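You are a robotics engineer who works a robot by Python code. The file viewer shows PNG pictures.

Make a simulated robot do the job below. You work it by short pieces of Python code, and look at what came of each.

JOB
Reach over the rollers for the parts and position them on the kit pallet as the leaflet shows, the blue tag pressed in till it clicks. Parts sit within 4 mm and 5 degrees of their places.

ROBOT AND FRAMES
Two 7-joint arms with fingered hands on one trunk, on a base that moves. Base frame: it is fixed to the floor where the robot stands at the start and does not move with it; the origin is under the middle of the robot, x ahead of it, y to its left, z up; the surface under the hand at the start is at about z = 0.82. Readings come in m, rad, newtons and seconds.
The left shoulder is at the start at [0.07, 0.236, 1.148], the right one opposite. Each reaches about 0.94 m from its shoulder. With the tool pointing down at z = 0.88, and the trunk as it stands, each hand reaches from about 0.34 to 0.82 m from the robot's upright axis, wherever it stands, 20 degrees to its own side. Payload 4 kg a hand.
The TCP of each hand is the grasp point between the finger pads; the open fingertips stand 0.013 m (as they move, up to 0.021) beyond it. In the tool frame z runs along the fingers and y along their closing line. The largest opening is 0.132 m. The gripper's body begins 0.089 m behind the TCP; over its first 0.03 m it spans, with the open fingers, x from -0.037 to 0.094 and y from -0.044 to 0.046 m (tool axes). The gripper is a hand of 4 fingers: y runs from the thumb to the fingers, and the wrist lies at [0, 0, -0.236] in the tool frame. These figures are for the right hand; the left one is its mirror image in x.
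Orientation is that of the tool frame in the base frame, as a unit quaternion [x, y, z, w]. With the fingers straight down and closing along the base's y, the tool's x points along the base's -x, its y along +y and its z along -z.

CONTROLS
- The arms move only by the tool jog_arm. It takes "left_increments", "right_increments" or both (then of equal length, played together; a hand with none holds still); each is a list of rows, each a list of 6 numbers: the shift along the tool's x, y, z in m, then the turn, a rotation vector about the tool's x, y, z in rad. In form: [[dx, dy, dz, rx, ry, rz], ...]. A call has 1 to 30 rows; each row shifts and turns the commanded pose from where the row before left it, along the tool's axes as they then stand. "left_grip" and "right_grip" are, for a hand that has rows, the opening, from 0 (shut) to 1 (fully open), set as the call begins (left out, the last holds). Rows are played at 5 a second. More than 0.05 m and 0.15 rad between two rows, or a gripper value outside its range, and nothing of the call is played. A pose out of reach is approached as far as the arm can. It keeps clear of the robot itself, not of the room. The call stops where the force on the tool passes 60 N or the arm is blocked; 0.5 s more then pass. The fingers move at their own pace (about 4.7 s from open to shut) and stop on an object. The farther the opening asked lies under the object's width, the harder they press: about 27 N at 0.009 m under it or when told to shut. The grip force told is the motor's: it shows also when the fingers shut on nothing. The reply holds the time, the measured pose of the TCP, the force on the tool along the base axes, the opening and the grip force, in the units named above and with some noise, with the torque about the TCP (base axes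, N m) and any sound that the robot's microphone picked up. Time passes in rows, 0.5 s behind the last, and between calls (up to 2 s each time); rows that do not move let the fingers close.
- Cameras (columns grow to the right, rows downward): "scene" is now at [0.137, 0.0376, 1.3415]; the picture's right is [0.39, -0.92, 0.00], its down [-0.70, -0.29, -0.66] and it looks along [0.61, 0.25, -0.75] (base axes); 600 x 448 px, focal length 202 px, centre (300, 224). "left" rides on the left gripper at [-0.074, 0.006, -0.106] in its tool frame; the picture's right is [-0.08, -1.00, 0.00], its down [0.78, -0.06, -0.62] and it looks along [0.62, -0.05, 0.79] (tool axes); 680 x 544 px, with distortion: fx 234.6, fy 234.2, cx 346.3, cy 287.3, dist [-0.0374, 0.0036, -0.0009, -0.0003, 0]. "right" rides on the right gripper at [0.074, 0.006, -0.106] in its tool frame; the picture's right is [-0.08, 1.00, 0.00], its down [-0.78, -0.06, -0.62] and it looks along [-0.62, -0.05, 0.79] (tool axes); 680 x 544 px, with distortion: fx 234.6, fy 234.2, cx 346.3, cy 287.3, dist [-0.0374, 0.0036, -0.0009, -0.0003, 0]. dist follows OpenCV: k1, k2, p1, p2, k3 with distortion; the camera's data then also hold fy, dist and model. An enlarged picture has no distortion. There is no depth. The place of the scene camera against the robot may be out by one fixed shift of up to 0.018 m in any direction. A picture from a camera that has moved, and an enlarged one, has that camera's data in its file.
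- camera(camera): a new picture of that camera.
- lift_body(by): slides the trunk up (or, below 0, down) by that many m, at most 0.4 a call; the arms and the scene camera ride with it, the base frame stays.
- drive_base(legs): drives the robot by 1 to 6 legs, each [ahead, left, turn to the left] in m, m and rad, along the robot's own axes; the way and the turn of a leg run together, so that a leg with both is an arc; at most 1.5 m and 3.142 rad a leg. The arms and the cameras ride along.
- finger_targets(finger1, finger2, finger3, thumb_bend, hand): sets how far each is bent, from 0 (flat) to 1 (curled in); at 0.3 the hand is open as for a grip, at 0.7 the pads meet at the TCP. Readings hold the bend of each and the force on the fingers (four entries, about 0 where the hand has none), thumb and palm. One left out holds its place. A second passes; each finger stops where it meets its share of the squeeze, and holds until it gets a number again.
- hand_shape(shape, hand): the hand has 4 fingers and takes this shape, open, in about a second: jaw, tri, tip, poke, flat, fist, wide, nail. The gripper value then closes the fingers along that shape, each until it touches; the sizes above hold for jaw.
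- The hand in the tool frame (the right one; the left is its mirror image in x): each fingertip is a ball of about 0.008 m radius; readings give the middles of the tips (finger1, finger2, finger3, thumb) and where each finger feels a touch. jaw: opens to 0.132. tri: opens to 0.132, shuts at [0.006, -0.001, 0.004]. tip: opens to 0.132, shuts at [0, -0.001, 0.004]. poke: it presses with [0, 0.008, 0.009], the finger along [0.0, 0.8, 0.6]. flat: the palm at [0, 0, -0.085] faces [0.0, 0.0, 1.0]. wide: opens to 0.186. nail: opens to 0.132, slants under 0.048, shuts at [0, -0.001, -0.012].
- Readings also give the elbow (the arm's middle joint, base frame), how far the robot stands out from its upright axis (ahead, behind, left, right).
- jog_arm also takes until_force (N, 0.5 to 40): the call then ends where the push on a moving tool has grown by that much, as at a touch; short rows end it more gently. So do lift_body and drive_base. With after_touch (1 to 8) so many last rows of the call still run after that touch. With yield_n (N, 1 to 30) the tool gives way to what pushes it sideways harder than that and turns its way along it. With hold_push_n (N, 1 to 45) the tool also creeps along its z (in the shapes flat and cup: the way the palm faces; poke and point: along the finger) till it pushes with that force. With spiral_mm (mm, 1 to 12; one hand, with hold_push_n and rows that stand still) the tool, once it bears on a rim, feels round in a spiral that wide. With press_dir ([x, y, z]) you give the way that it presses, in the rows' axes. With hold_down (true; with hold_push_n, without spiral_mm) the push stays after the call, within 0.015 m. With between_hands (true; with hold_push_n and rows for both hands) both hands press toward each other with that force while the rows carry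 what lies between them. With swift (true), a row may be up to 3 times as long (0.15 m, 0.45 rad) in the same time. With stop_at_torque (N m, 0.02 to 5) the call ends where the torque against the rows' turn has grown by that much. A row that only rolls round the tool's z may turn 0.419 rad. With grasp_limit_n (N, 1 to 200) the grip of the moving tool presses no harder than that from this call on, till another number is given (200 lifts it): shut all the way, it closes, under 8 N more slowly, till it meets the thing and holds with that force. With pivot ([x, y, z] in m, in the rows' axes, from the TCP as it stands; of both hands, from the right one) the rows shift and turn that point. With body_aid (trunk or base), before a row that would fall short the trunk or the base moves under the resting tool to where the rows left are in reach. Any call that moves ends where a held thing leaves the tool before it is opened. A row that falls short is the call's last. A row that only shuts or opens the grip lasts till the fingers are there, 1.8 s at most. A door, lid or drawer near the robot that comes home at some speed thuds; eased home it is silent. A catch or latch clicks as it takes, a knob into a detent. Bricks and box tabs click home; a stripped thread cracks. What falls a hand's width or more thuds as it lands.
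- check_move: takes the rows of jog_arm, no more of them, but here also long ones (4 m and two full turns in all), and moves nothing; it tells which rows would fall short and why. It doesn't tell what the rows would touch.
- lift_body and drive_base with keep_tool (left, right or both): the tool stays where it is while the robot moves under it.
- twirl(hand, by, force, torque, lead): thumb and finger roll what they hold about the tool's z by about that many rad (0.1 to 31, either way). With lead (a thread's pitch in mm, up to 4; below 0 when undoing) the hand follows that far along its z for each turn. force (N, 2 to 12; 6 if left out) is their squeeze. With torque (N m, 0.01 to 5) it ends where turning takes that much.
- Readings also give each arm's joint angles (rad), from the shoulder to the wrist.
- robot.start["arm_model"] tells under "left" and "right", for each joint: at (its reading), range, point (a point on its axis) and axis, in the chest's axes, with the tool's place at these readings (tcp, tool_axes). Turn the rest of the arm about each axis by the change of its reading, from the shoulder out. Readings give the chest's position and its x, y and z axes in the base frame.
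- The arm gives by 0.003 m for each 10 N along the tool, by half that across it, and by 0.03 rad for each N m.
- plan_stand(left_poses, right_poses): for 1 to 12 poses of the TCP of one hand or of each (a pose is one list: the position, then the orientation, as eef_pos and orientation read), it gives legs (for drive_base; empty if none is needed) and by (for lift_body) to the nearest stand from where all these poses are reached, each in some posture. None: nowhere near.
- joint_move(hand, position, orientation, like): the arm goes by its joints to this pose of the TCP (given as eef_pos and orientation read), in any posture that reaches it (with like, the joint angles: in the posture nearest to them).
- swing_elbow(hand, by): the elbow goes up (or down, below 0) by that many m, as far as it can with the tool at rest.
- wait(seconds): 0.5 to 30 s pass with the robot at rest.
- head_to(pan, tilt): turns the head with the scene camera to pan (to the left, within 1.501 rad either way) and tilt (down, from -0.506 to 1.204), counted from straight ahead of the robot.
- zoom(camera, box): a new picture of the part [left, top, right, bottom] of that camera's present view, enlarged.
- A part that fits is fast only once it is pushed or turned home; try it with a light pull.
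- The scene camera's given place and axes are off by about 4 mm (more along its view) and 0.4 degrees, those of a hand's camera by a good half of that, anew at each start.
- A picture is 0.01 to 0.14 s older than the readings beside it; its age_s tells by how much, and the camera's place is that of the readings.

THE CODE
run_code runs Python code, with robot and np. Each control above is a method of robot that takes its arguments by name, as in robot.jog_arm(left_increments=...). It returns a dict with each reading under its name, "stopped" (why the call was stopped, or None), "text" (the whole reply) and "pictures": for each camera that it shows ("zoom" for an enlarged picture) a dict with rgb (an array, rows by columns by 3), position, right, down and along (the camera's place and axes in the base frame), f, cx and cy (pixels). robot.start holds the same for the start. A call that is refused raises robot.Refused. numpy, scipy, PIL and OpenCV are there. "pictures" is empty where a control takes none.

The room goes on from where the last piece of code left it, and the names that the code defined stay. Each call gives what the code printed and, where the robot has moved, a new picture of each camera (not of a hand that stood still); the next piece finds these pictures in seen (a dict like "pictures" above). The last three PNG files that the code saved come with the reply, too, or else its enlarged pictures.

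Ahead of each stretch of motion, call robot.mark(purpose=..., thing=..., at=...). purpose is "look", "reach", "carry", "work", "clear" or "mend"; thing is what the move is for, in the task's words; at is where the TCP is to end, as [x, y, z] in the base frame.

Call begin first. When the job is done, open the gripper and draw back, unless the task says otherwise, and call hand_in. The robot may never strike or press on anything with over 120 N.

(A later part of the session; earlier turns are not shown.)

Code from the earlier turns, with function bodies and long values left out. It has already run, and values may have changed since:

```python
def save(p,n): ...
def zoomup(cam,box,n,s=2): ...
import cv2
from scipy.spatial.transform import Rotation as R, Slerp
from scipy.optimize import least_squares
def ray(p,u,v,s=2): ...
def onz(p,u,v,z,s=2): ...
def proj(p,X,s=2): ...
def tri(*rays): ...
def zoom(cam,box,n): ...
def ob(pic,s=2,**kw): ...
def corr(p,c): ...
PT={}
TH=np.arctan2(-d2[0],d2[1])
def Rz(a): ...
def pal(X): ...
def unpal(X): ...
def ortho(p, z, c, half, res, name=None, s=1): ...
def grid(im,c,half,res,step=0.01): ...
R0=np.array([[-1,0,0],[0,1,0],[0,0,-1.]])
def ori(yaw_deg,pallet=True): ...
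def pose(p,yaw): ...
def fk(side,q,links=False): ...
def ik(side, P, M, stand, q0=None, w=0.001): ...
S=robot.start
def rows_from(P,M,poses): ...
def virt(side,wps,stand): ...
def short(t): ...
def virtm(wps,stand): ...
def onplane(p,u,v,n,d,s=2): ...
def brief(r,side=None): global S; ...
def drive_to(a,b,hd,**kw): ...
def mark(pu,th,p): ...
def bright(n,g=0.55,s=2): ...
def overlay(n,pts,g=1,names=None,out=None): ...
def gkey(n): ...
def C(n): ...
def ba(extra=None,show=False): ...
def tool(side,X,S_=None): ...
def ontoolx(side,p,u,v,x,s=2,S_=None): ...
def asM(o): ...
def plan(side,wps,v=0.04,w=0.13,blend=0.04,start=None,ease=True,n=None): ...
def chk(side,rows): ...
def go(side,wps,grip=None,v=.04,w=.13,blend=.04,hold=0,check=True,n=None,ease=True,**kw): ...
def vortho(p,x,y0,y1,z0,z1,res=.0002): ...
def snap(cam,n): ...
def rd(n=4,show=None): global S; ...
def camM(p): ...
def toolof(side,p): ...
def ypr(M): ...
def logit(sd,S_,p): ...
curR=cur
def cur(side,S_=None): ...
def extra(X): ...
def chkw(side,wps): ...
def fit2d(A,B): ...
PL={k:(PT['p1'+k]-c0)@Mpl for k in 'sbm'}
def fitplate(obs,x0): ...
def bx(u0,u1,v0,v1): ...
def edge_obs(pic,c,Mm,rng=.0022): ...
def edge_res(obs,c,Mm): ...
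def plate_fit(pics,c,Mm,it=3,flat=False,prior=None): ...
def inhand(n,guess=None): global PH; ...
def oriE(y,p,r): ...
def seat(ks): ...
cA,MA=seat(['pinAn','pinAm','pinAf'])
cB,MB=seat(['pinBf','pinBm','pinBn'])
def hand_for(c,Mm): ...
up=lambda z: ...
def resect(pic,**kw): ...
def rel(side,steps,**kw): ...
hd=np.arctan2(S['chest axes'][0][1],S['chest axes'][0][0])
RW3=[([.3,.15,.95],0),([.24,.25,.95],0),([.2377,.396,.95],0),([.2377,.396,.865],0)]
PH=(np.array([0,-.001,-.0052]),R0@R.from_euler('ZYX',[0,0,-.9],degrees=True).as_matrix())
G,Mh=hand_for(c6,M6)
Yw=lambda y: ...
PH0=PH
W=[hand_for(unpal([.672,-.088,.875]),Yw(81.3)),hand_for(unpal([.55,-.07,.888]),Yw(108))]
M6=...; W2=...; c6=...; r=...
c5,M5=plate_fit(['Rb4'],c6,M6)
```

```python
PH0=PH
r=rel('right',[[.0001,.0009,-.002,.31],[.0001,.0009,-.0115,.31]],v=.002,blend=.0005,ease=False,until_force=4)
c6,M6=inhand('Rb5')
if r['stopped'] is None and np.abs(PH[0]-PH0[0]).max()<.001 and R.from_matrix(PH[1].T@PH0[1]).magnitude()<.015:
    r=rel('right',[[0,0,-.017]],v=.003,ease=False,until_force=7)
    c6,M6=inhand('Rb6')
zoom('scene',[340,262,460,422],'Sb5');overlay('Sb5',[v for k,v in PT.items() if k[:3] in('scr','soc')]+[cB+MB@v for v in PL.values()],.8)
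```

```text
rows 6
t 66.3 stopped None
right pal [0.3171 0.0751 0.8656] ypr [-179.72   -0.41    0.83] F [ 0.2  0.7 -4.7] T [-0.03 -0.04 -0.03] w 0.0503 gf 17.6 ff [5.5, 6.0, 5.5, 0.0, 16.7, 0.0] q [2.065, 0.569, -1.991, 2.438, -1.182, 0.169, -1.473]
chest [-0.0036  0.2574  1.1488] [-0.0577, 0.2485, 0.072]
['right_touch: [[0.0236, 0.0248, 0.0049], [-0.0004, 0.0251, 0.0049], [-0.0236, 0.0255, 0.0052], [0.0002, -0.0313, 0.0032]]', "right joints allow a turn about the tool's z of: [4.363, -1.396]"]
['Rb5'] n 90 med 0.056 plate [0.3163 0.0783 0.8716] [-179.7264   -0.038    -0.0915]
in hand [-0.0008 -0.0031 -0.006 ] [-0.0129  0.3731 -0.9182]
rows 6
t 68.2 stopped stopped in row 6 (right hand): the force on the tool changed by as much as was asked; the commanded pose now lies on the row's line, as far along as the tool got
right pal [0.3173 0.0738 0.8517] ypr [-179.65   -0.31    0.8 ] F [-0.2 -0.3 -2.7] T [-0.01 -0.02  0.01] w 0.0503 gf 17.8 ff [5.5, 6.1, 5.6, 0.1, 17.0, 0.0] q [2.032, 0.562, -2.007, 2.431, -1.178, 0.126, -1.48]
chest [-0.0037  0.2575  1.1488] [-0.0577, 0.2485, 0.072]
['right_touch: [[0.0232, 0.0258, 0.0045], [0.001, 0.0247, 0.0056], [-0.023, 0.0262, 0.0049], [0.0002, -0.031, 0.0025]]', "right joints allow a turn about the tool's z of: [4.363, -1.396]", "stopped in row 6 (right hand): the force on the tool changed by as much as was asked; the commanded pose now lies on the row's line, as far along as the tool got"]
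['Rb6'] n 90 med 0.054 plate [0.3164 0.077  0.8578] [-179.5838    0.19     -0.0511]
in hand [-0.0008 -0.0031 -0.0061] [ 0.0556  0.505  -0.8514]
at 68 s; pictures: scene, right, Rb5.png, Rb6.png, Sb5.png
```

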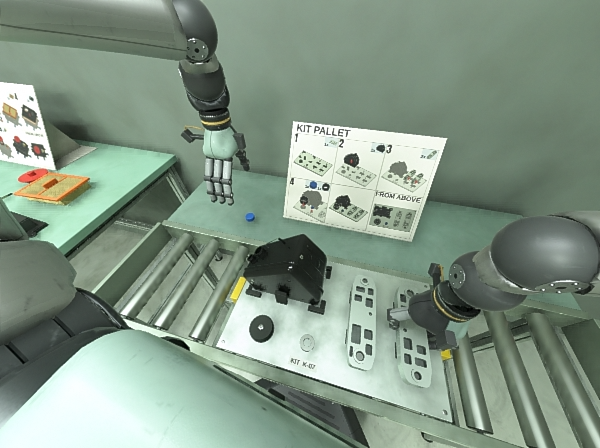

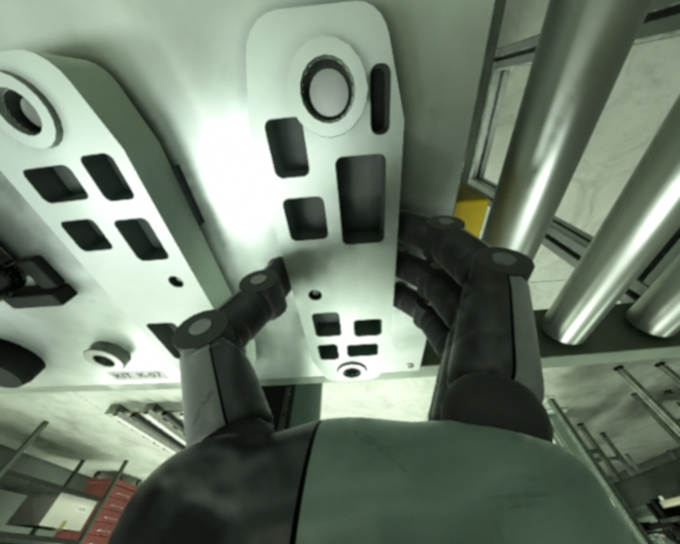

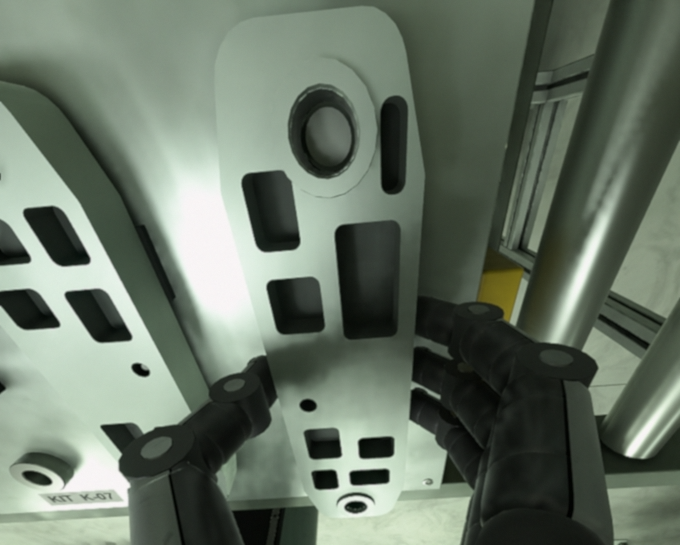

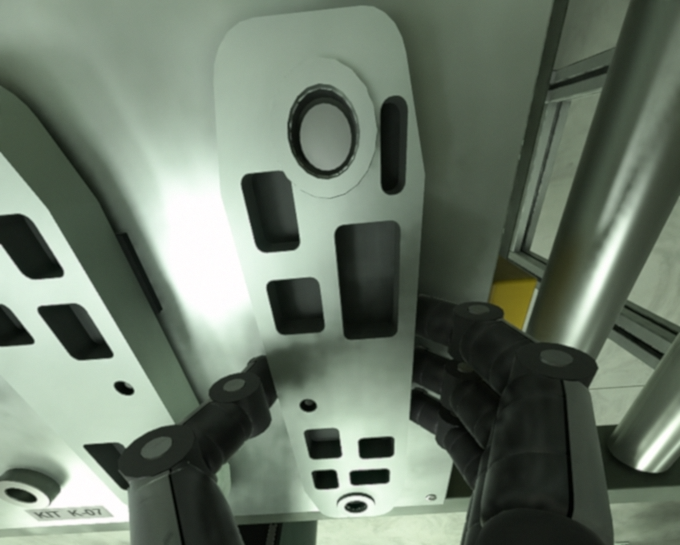

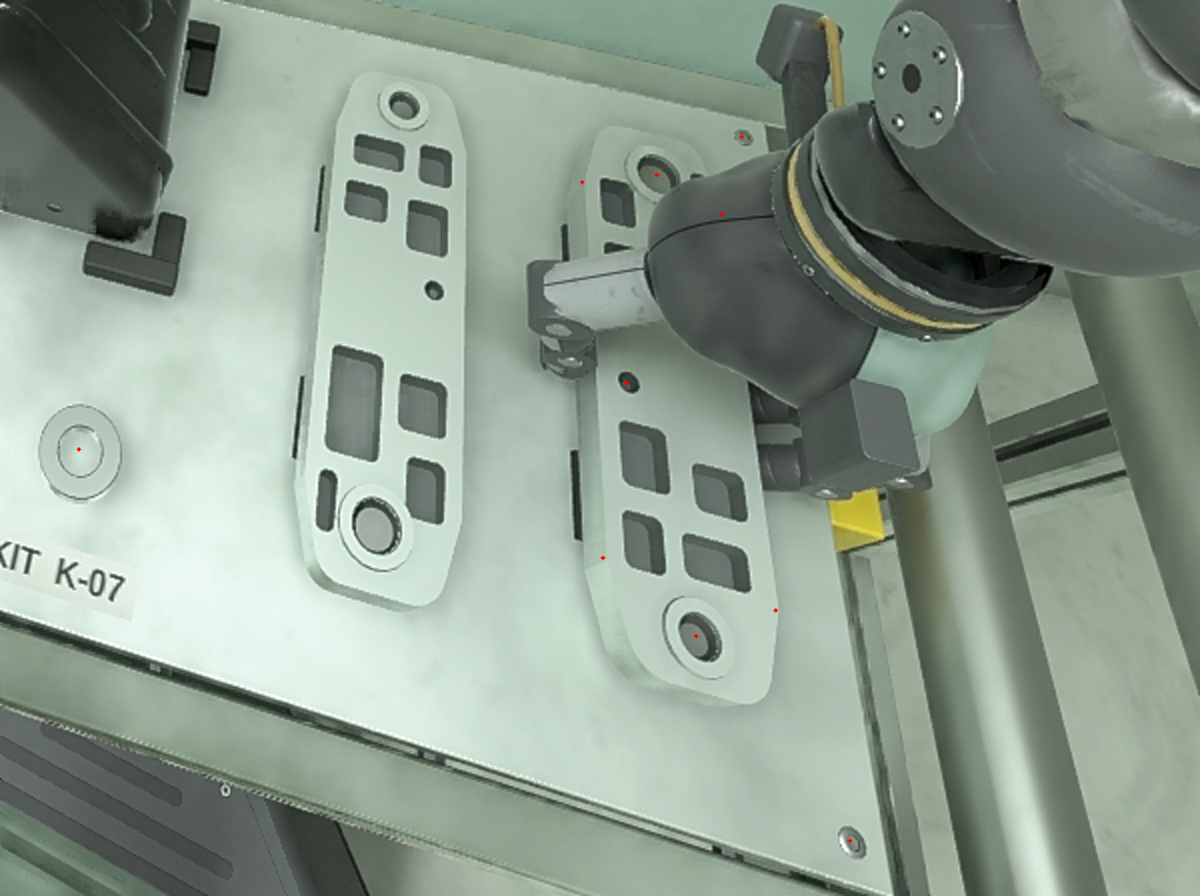

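```python
zoom('scene',[505,245,572,297],'Sr1');bright('Sr1',.5)
zoom('left',[372,295,432,365],'Lleaf');bright('Lleaf',.7)
zoom('left',[345,165,392,212],'Ltag2');bright('Ltag2',.8)
```

```text
at 68 s; pictures: Sr1.png, Lleaf.png, Ltag2.png
```

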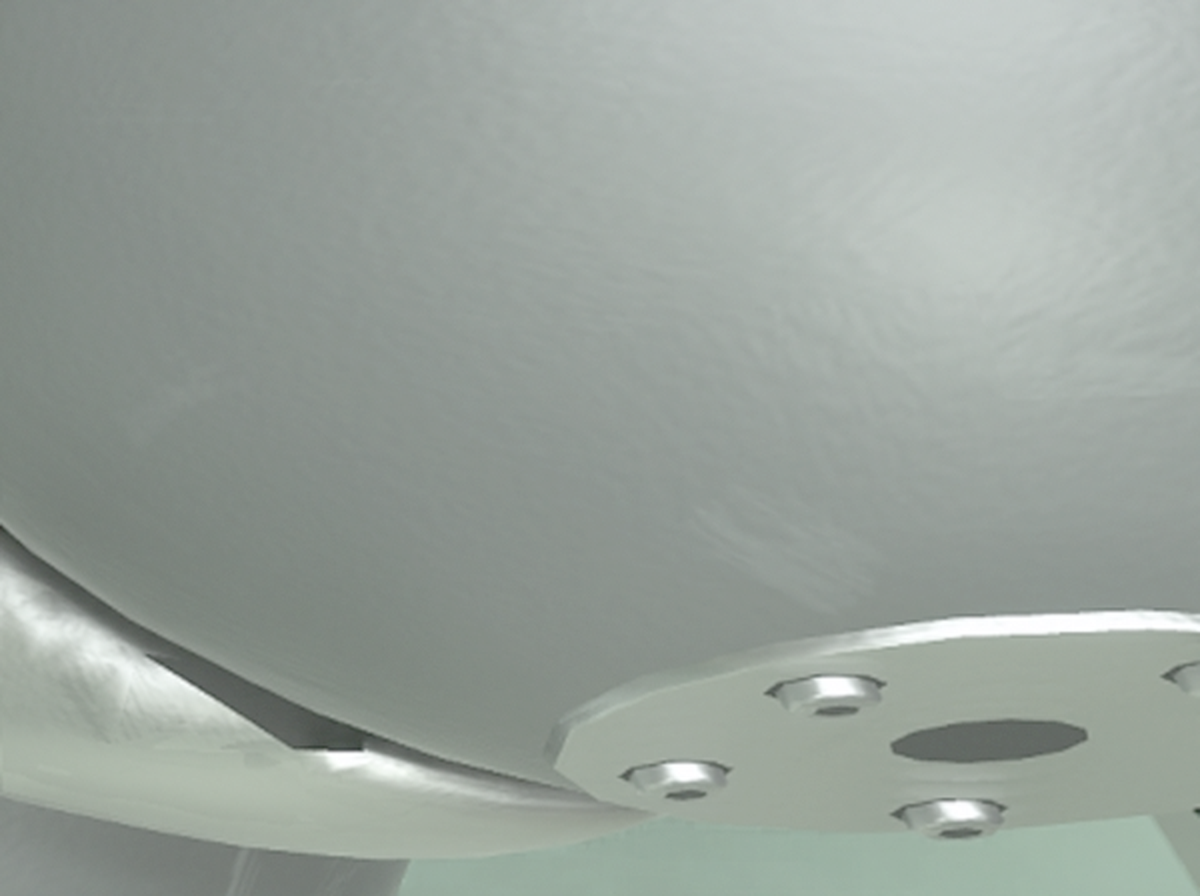

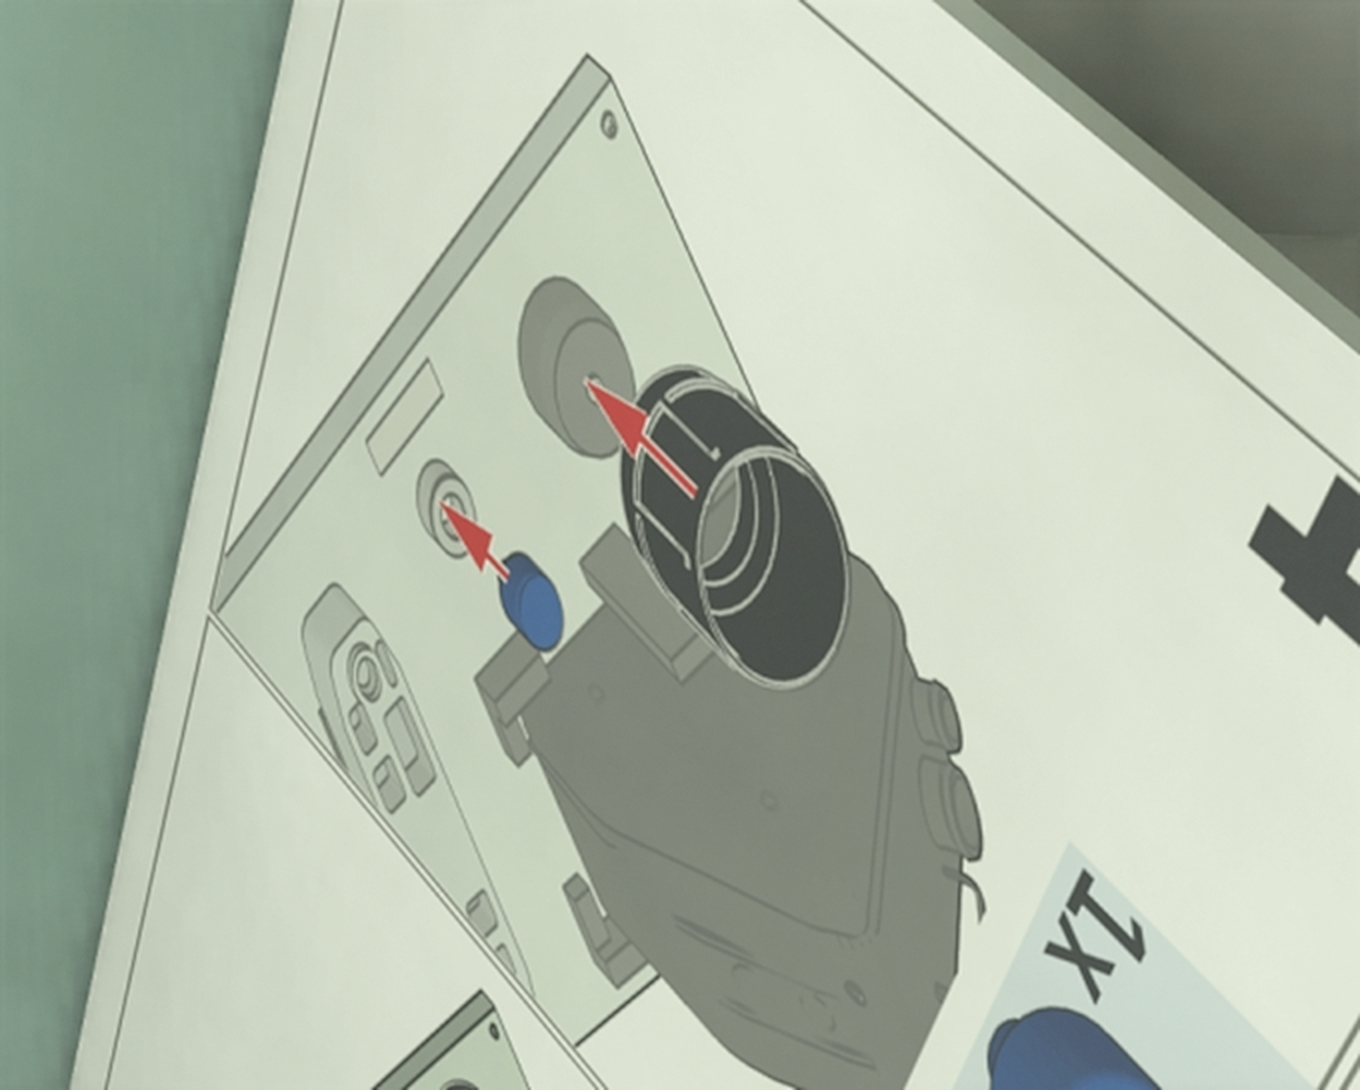

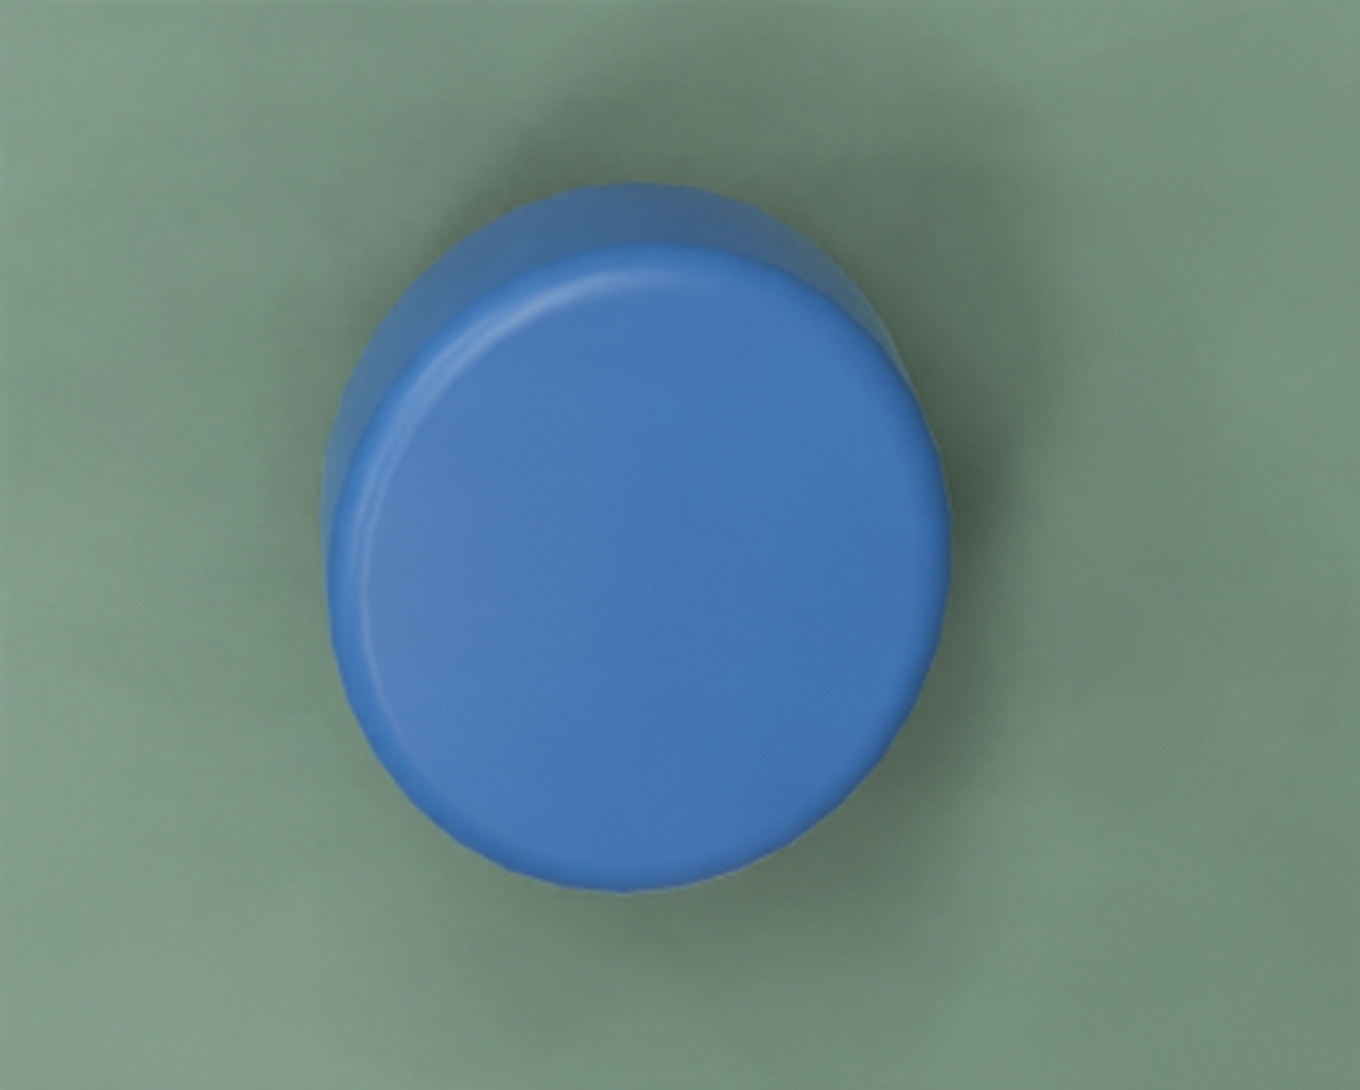

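```python
ob('Ltag2',tag=(639,577))
def circle_fit(obs,x0):
    def f(x):
        r=[]
        for pic,u,v,s in obs:
            X=onz(C(pic),u,v,x[2],s); r.append(np.hypot(*(X[:2]-x[:2]))-x[3])
        return np.array(r)*1000
    s=least_squares(f,x0); print('circle',pal(s.x[:3]),s.x[3],np.round(s.fun,1)); return s.x
xr=circle_fit([('Rring',u,v,2) for u,v in [(327,530),(360,660),(470,780),(600,845),(710,861),(830,830),(380,405)]]+[('parts',u,v,1) for u,v in [(487,221.5),(530,236),(554.5,277),(455,228),(510,307),(465,292)]],np.r_[unpal([.553,-.263,.868]),.04])
for (u,v) in [(610,348),(882,541),(350,431),(888,787)]:
    for z in [.856,.86]:
        d=pal(onz(C('Rring'),u,v,z)-xr[:3]); print(z,round(np.degrees(np.arctan2(d[1],d[0])),1),round(np.hypot(d[0],d[1]),4),end=' | ')
    print()
# leaflet plane from points seen in two cameras
LP=[tri(ray(C('step4'),*a),ray(C('Lleaf'),*b))[0] for a,b in [((413,576),(609,124)),((928,829),(211,612)),((705,330),(854,992)),((695,651),(441,502)),((512,101),(1069,843))]]
LP=np.array(LP[:4]); print(pal(LP))
k=np.polyfit(pal(LP)[:,2],pal(LP)[:,0],1); nrm=unpal([1,0,-k[0]]); eu=unpal([0,-1,0]); ev=unpal([k[0],0,1])/np.hypot(k[0],1)
def lf(pic,u,v):
    X=onplane(C(pic),u,v,nrm,k[1]); return np.array([X@eu,X@ev])*1000
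o=lf('Lleaf',611,79); eb=lf('Lleaf',219,609)-o; ea=lf('Lleaf',760,410)-o
ta=ea[1]/ea[0]; tb=-eb[1]/eb[0]; az=np.degrees(np.arctan(np.sqrt(tb/ta))); print('az',az,'el',np.degrees(np.arcsin(np.sqrt(ta*tb))))
rim=np.array([lf('Lleaf',*q) for q in [(768,446),(820,480),(848,570),(830,655),(782,688),(725,650),(698,550),(720,472)]]); e=cv2.fitEllipse(rim.astype(np.float32)); print(e)
for q in [(663,403),(715,455),(638,511),(689,563)]: x=lf('Lleaf',*q)[0]-e[0][0]; print(x,np.degrees(np.arcsin(x/(max(e[1])/2*1.02))))
def lean(y,l): return oriE(y,l,0)
print(pal(lean(90,15)@[0,0,-.236]))
for h,a,b in [(.07,-.1,.27),(.07,-.13,.27),(.07,-.16,.27),(.07,-.16,.29),(.03,-.15,.29),(.07,-.19,.28)]:
    st=(a,b,h,1.148); out=[]
    for l in [0,10,18]:
        m=lean(90,l); poses=[([.3,.56,.94],m),([.2364,.45,.93],m),([.2364,.2907,.91],m),([.2364,.2907,.85],m)]
        c=unpal([a,b,1.148]); B=Rz(h); c0_=np.array(S['chest position']); B0=Rz(hd)
        out.append(chk('left',rows_from(*cur('left'),[(c0_+B0@B.T@(unpal(p)-c),B0@B.T@m) for p,m in poses])))
    print(st,out,'R',short(virt('right',[([.3,-.1,.93],80)]+RW3,st)))
```

```text
circle [ 0.556  -0.2654  0.8664] 0.04156882430143888 [-0.9 -0.2 -0.2 -0.5 -0.6  0.1 -0.   0.2  3.5 -0.9 -2.1 -0.8  2.2]
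0.856 152.0 0.0408 | 0.86 149.4 0.0427 | 
0.856 87.7 0.0407 | 0.86 89.4 0.0431 | 
0.856 -144.2 0.0442 | 0.86 -148.2 0.0432 | 
0.856 24.3 0.0437 | 0.86 28.3 0.0434 | 
[[0.6128 0.4227 0.8623]
 [0.5948 0.3166 0.8308]
 [0.6405 0.3608 0.9098]
 [0.6093 0.3644 0.8559]]
az 24.68850288886808 el 42.21223501072549
((-394.8694763183594, 1084.955810546875), (17.561166763305664, 26.784440994262695), 91.11561584472656)
-5.481919081764204 -23.660091308691193
-5.515235216181338 -23.81274609037418
8.153030254813189 36.64473431538782
8.028999987357906 35.99904236307073
[0.     0.0611 0.228 ]
(-0.1, 0.27, 0.07, 1.148) ['x2,3,4(joint 4, 5 0.075)', 'x2,3,4(joint 4 at 0.07)', 'x2,3,4(joint 4 at 0.059)'] R ok
(-0.13, 0.27, 0.07, 1.148) ['x2,3,4(joint 4 at 0.019)', 'x2,3,4(joint 4 at 0.02)', 'x2,3,4(joint 4 at 0.018)'] R ok
(-0.16, 0.27, 0.07, 1.148) ['x3,4(joint 1, 2 0.042)', 'x4(joint 1, 2 0.011)', 'ok'] R ok
(-0.16, 0.29, 0.07, 1.148) ['x3,4(joint 1, 2 0.061)', 'x3,4(joint 1, 2 0.01)', 'ok'] R ok
(-0.15, 0.29, 0.03, 1.148) ['x3,4(joint 1, 2 0.047)', 'x4(joint 1, 2 0.03)', 'ok'] R ok
(-0.19, 0.28, 0.07, 1.148) ['x3,4(joint 1, 2 0.052)', 'x4(joint 1, 2 0.041)', 'ok'] R ok
at 68 s; pictures: scene
```

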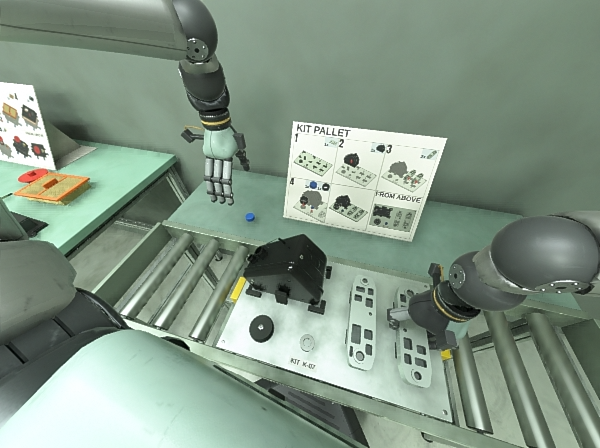

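```python
def virt(side,wps,stand):
    c=unpal([stand[0],stand[1],stand[3]]); B=Rz(stand[2]); c0_=np.array(S['chest position']); B0=Rz(np.arctan2(S['chest axes'][0][1],S['chest axes'][0][0]))
    return chk(side,rows_from(*curR(side),[(c0_+B0@B.T@(unpal(p)-c),B0@B.T@asM(y)) for p,y in wps]))
RW4=[([.556,-.265,.92],90),([.556,-.265,.85],90),([.556,-.265,.9],90),([.52,0,.92],65),([.3,.17,.92],20),([.235,.26,.92],0),([.2377,.396,.905],0),([.2377,.396,.863],0)]
for st in [(-.03,.26,.07,1.148),(-.04,.26,.12,1.148),(-.06,.26,.12,1.148),(-.04,.24,.18,1.148),(-.06,.24,.18,1.148),(-.08,.24,.18,1.148),(-.06,.21,.2,1.148),(-.09,.21,.25,1.148)]:
    print(st,virt('right',RW4,st))
TW=[([.552,.564,.9],90),([.552,.564,.835],90),([.552,.564,.9],90),([.3,.55,.93],90),([.2364,.45,.93],90),([.2364,.2907,.91],90),([.2364,.2907,.85],90)]
for h in [-.2,-.1,0]:
  for a,b in [(-.13,.08),(-.13,.14),(-.16,.12),(-.16,.18),(-.18,.2)]:
    for z in [1.148,1.22]:
      print((a,b,h,z),virt('left',TW,(a,b,h,z)))
```

```text
(-0.03, 0.26, 0.07, 1.148) ok
(-0.04, 0.26, 0.12, 1.148) ok
(-0.06, 0.26, 0.12, 1.148) ok
(-0.04, 0.24, 0.18, 1.148) ok
(-0.06, 0.24, 0.18, 1.148) ok
(-0.08, 0.24, 0.18, 1.148) ok
(-0.06, 0.21, 0.2, 1.148) ok
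(-0.09, 0.21, 0.25, 1.148) ok
(-0.13, 0.08, -0.2, 1.148) x6,7(joint 4, 5 0.154)
(-0.13, 0.08, -0.2, 1.22) x6,7(joint 4 at 0.149)
(-0.13, 0.14, -0.2, 1.148) x5,6,7(joint 4 at 0.035)
(-0.13, 0.14, -0.2, 1.22) x5,6,7(joint 4 at 0.03)
(-0.16, 0.12, -0.2, 1.148) x6,7(joint 4, 5 0.151)
(-0.16, 0.12, -0.2, 1.22) x6,7(joint 4, 5 0.138)
(-0.16, 0.18, -0.2, 1.148) x5,6,7(joint 4, 5 0.025)
(-0.16, 0.18, -0.2, 1.22) x5,6,7(joint 4, 5 0.019)
(-0.18, 0.2, -0.2, 1.148) x5,6,7(joint 4, 5 0.009)
(-0.18, 0.2, -0.2, 1.22) x5,6(joint 4 at 0.004)
(-0.13, 0.08, -0.1, 1.148) x6,7(joint 4 at 0.144)
(-0.13, 0.08, -0.1, 1.22) x6,7(joint 4 at 0.137)
(-0.13, 0.14, -0.1, 1.148) x5,6,7(joint 4 at 0.025)
(-0.13, 0.14, -0.1, 1.22) x5,6,7(joint 4 at 0.02)
(-0.16, 0.12, -0.1, 1.148) x6,7(joint 4, 5 0.121)
(-0.16, 0.12, -0.1, 1.22) x2,6(joint 1 at 0.004)
(-0.16, 0.18, -0.1, 1.148) x5,6,7(joint 4, 5 0.006)
(-0.16, 0.18, -0.1, 1.22) x6(joint 4, 5 0.16)
(-0.18, 0.2, -0.1, 1.148) ok
(-0.18, 0.2, -0.1, 1.22) x2(joint 1, 2 0.006)
(-0.13, 0.08, 0, 1.148) x6,7(joint 4, 5 0.117)
(-0.13, 0.08, 0, 1.22) x2,6,7(joint 1 at 0.014)
(-0.13, 0.14, 0, 1.148) x5,6,7(joint 4, 5 0.006)
(-0.13, 0.14, 0, 1.22) x5,6,7(joint 4 at 0.005)
(-0.16, 0.12, 0, 1.148) ok
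(-0.16, 0.12, 0, 1.22) x2(joint 1, 2 0.033)
(-0.16, 0.18, 0, 1.148) ok
(-0.16, 0.18, 0, 1.22) x2(joint 1, 2 0.026)
(-0.18, 0.2, 0, 1.148) ok
(-0.18, 0.2, 0, 1.22) x1,2,3(joint 1, 2 0.005)
at 68 s; pictures: scene
```

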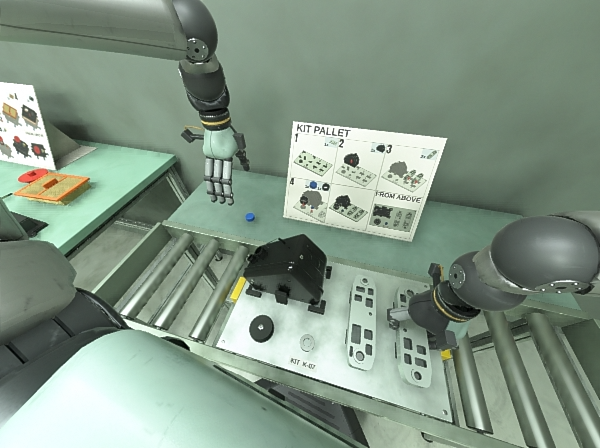

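```python
print(robot.check_move(right_increments=rows_from(*cur('right'),[(unpal(p),asM(o)) for p,o in RW4+[([.2377,.396,.92],0)]]))['text'])
for a in [.01,0,-.01,-.02]: print(a,virt('right',RW4,(a,.2575,.068,1.148)))
P,M=cur('right')
mark('clear','second plate',pal(P)+up(.05))
r=robot.jog_arm(right_increments=[[0.]*6],right_grip=.071/.132); brief(r,'right')
mark('reach','black ring',[.556,-.265,.853])
r=go('right',[(pal(P)+up(.055),M),([.54,-.25,.92],94),([.556,-.2655,.893],90)],grip=.108/.132,v=.04,blend=.018)
if r:
    zoom('right',[230,60,470,300],'Rr1');bright('Rr1',.5)
    zoom('scene',[340,262,460,422],'Sb6');bright('Sb6',.8);plate_fit(['Sb6'],cB,MB);plate_fit(['Sb6'],cA,MA)
```

```text
right hand would fall short: row 7, 8, 9 (row 7: the arm would meet the robot's body; short by 0.126 m and 0.0 rad; the last pose is in reach with the trunk moved by -0.25 m; with body_aid the robot looks for a place from which the rows are in reach)
right fingertips at the last pose, as now bent (base frame): [[0.124, 0.461, 0.914], [0.146, 0.466, 0.914], [0.169, 0.47, 0.914], [0.16, 0.399, 0.916]]
0.01 x6,7,8(the arm wo 0.022)
0 x6,7,8(the arm wo 0.008)
-0.01 x7,8(the arm wo 0.089)
-0.02 ok
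t 69.7 stopped None
right pal [0.3175 0.074  0.8522] ypr [-179.74   -0.54    0.84] F [-0.  -0.7 -0.3] T [-0.    0.03 -0.05] w 0.0718 gf 0.1 ff [0.0, 0.0, 0.0, 0.0, 0.1, 0.0] q [2.03, 0.564, -2.009, 2.429, -1.178, 0.124, -1.482]
chest [-0.0039  0.2575  1.1489] [-0.0577, 0.2485, 0.072]
["right joints allow a turn about the tool's z of: [4.363, -1.396]"]
rows 16
t 73.4 stopped None
right pal [ 0.5575 -0.2672  0.8948] ypr [90.28 -0.11 -0.33] F [-0.2  1.  -0.2] T [0.02 0.01 0.02] w 0.1084 gf 0.0 ff [0.0, 0.0, 0.0, 0.0, 0.0, 0.1] q [1.991, 0.691, -2.286, 1.073, -1.328, 0.489, -1.388]
chest [-0.0025  0.2559  1.1499] [-0.0577, 0.2485, 0.072]
["right joints allow a turn about the tool's z of: [4.363, -1.745]"]
['Sb6'] n 90 med 0.094 plate [0.3174 0.0753 0.8596] [-179.7134   -0.1006    0.0939]
['Sb6'] n 90 med 0.052 plate [0.3164 0.1808 0.8593] [ 0.2066 -0.004  -0.301 ]
at 73 s; pictures: scene, right, Rr1.png, Sb6.png
```

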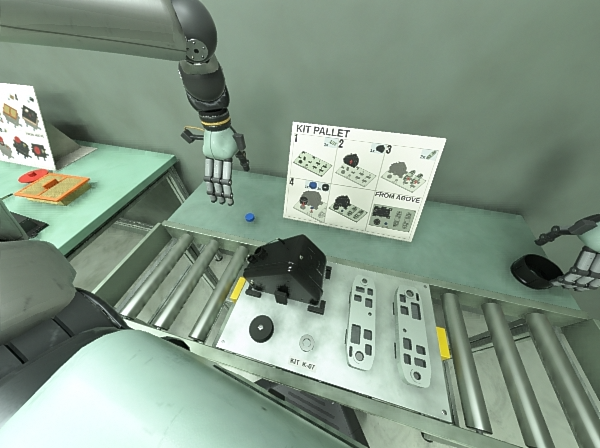

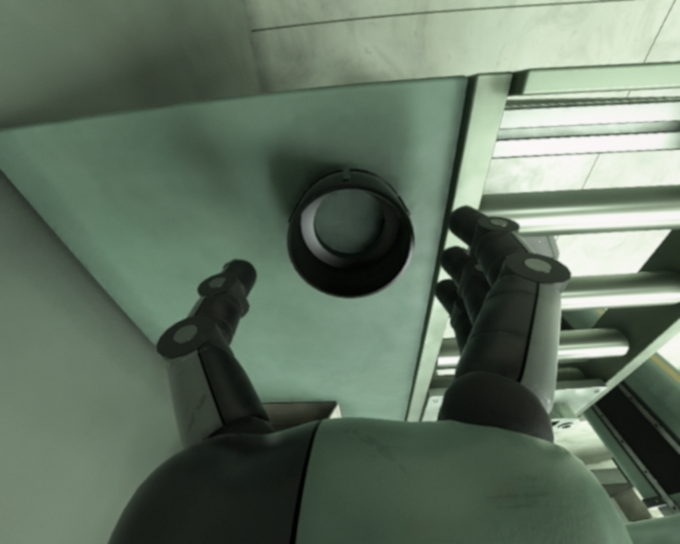

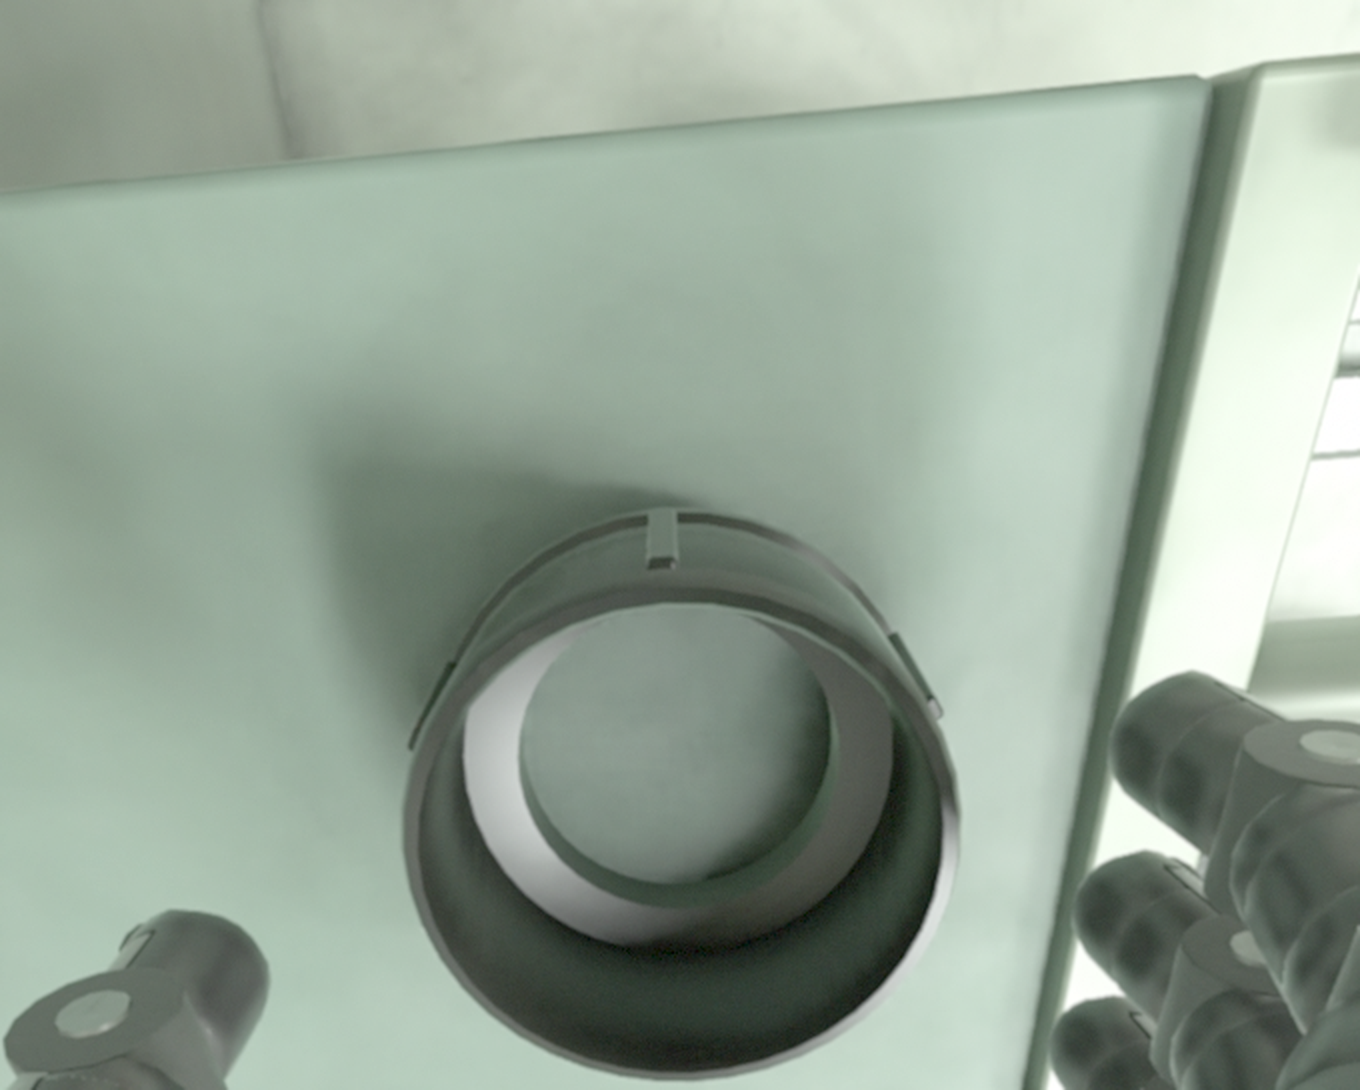

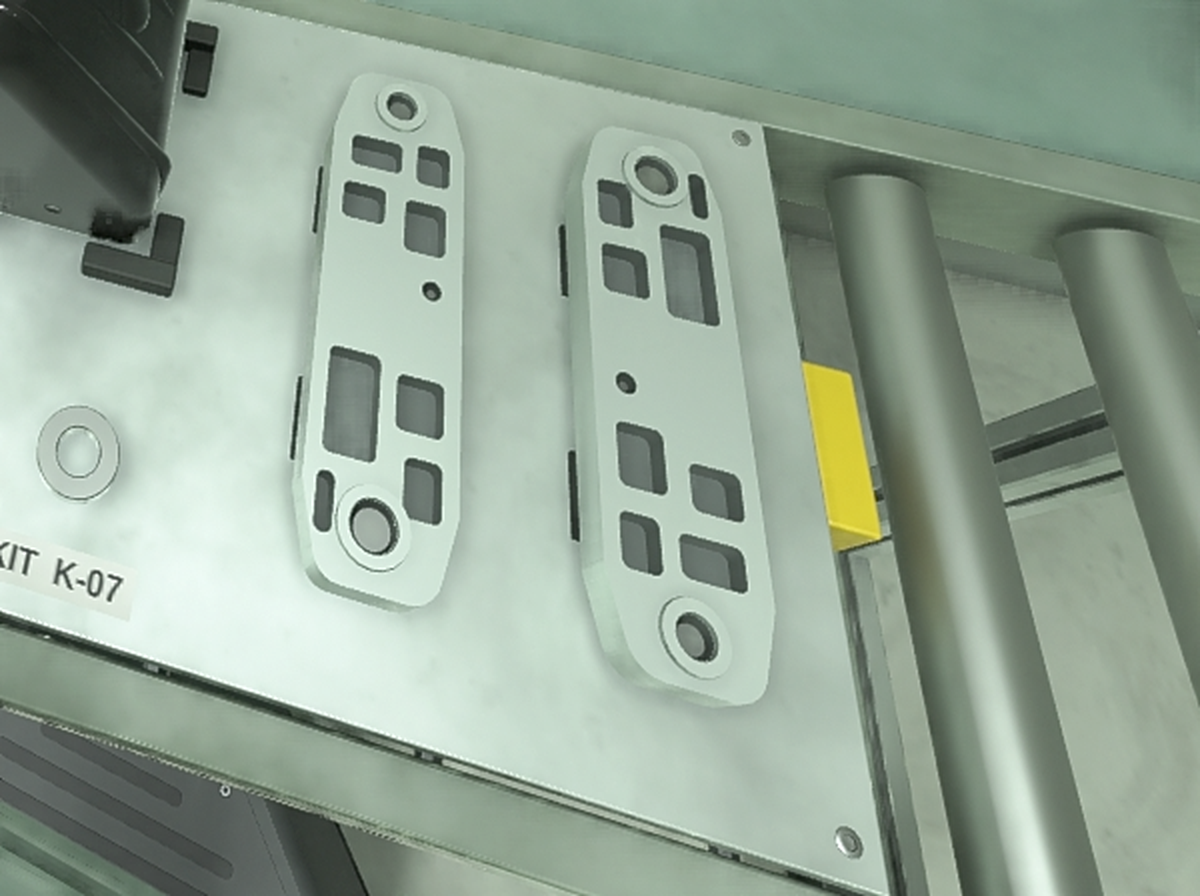

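```python
oR=[('Rr1',u,v,2) for u,v in [(403,835),(437,958),(560,1055),(695,1080),(830,1037),(930,930),(961,820),(680,587),(500,643),(850,637)]]
xr=circle_fit(oR+[('Rring',u,v,2) for u,v in [(327,530),(360,660),(470,780),(600,845),(710,861),(830,830),(380,405)]],xr)
xb=circle_fit([('Rr1',u,v,2) for u,v in [(527,780),(560,838),(620,876),(690,884),(760,858),(818,790),(831,735)]]+[('Rring',u,v,2) for u,v in [(561,440),(590,530),(660,610),(740,650),(800,658),(860,646)]],np.r_[xr[:2],.82,.028])
for (u,v) in [(661,563),(412,748),(938,715)]:
    d=pal(onz(C('Rr1'),u,v,.860)-xr[:3]); print(round(np.degrees(np.arctan2(d[1],d[0])),1),round(np.hypot(d[0],d[1]),4))
def TWl(l,y0=120): return [([.552,.564,.9],lean(y0,l)),([.552,.564,.835],lean(y0,l)),([.552,.564,.9],lean(y0,l)),([.3,.55,.93],lean(90,l)),([.2364,.45,.93],lean(90,l)),([.2364,.2907,.91],lean(90,l)),([.2364,.2907,.845],lean(90,l))]
for h in [.04,.08,.12]:
  for a,b in [(-.15,.24),(-.17,.24),(-.17,.27),(-.19,.255)]:
    st=(a,b,h,1.148); print(st,[virt('left',TWl(l),st) for l in (10,15,20)],'R',virt('right',RW4[4:],st))
```

```text
circle [ 0.5562 -0.2656  0.8663] 0.041066850880677165 [-0.1  0.4 -0.3  0.2 -0.4 -0.5  0.6 -0.5  0.  -0.3 -0.3  0.3  0.2 -0.1 -0.3  0.4  0.7]
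circle [ 0.5566 -0.2649  0.8183] 0.028959589091356968 [-0.   0.3  0.2  0.1 -0.3 -0.2  0.1  0.5 -0.3  0.1  0.1 -0.2 -0.3]
-90.3 0.042
-27.4 0.0423
-153.1 0.0425
(-0.15, 0.24, 0.04, 1.148) ['ok', 'ok', 'ok'] R x3,4(the arm wo 0.012)
(-0.17, 0.24, 0.04, 1.148) ['ok', 'ok', 'ok'] R x3,4(joint 2, 5 0.012)
(-0.17, 0.27, 0.04, 1.148) ['ok', 'ok', 'ok'] R ok
(-0.19, 0.255, 0.04, 1.148) ['ok', 'ok', 'ok'] R x3(the arm wo 0.01)
(-0.15, 0.24, 0.08, 1.148) ['ok', 'ok', 'ok'] R ok
(-0.17, 0.24, 0.08, 1.148) ['ok', 'ok', 'ok'] R ok
(-0.17, 0.27, 0.08, 1.148) ['x2,7(joint 1, 2 0.007)', 'ok', 'ok'] R ok
(-0.19, 0.255, 0.08, 1.148) ['x1,2,3(joint 1, 2 0.013)', 'ok', 'ok'] R ok
(-0.15, 0.24, 0.12, 1.148) ['ok', 'ok', 'ok'] R ok
(-0.17, 0.24, 0.12, 1.148) ['x1,2,3(joint 1, 2 0.008)', 'ok', 'ok'] R ok
(-0.17, 0.27, 0.12, 1.148) ['x1,2,3,6,7(joint 1, 2 0.013)', 'x2,7(joint 1, 2 0.01)', 'ok'] R ok
(-0.19, 0.255, 0.12, 1.148) ['x1,2,3,7(joint 1, 2 0.038)', 'x1,2,3(joint 1, 2 0.013)', 'x2(joint 1, 2 0.012)'] R ok
at 73 s; pictures: scene
```

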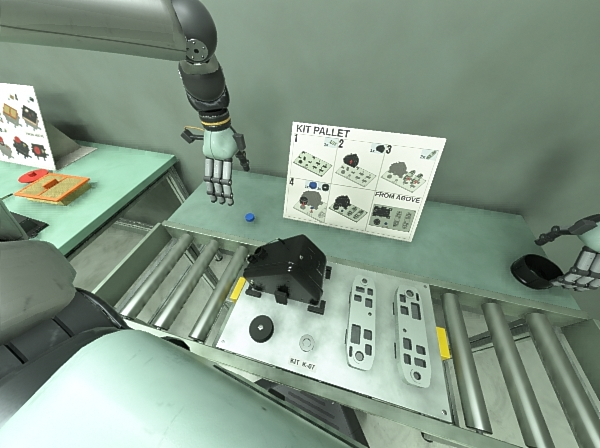

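```python
r=go('right',[([.5555,-.2655,.882],89.8),([.5555,-.2655,.855],89.8)],v=.012,blend=.003)
if r and r['stopped'] is None and max(r['right_finger forces'])<1:
    r=robot.jog_arm(right_increments=[[0.]*6],right_grip=0.0,grasp_limit_n=16); brief(r,'right'); print(r['right_fingertips'])
zoom('right',[215,170,475,380],'Rr2');bright('Rr2',.5)
```

```text
rows 6
t 74.9 stopped None
right pal [ 0.5548 -0.2647  0.8555] ypr [89.8   0.4  -0.45] F [0.4 0.2 0.2] T [-0.02  0.    0.02] w 0.1084 gf 0.1 ff [0.1, 0.0, 0.0, 0.0, 0.0, 0.0] q [1.923, 0.716, -2.264, 1.114, -1.262, 0.426, -1.332]
chest [-0.0021  0.256   1.1499] [-0.0577, 0.2485, 0.072]
["right joints allow a turn about the tool's z of: [4.363, -1.745]"]
t 77.5 stopped None
right pal [ 0.5563 -0.2624  0.8553] ypr [89.78  0.4   0.14] F [ 0.3 -0.8  0.7] T [0.03 0.01 0.04] w 0.0758 gf 16.2 ff [5.3, 4.1, 5.0, 0.1, 14.5, 0.0] q [1.92, 0.705, -2.269, 1.1, -1.271, 0.436, -1.339]
chest [-0.0022  0.2561  1.1499] [-0.0577, 0.2485, 0.072]
['right_touch: [[0.0212, 0.0366, 0.0055], [0.0003, 0.0433, 0.0056], [-0.0221, 0.0367, 0.0043], [0.0001, -0.0432, 0.0032]]', "right joints allow a turn about the tool's z of: [4.363, -1.745]"]
[[0.0227, 0.0426, 0.0045], [0.0, 0.0489, 0.0064], [-0.023, 0.0426, 0.0053], [0.0004, -0.05, 0.0039]]
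at 78 s; pictures: scene, right, Rr2.png
```

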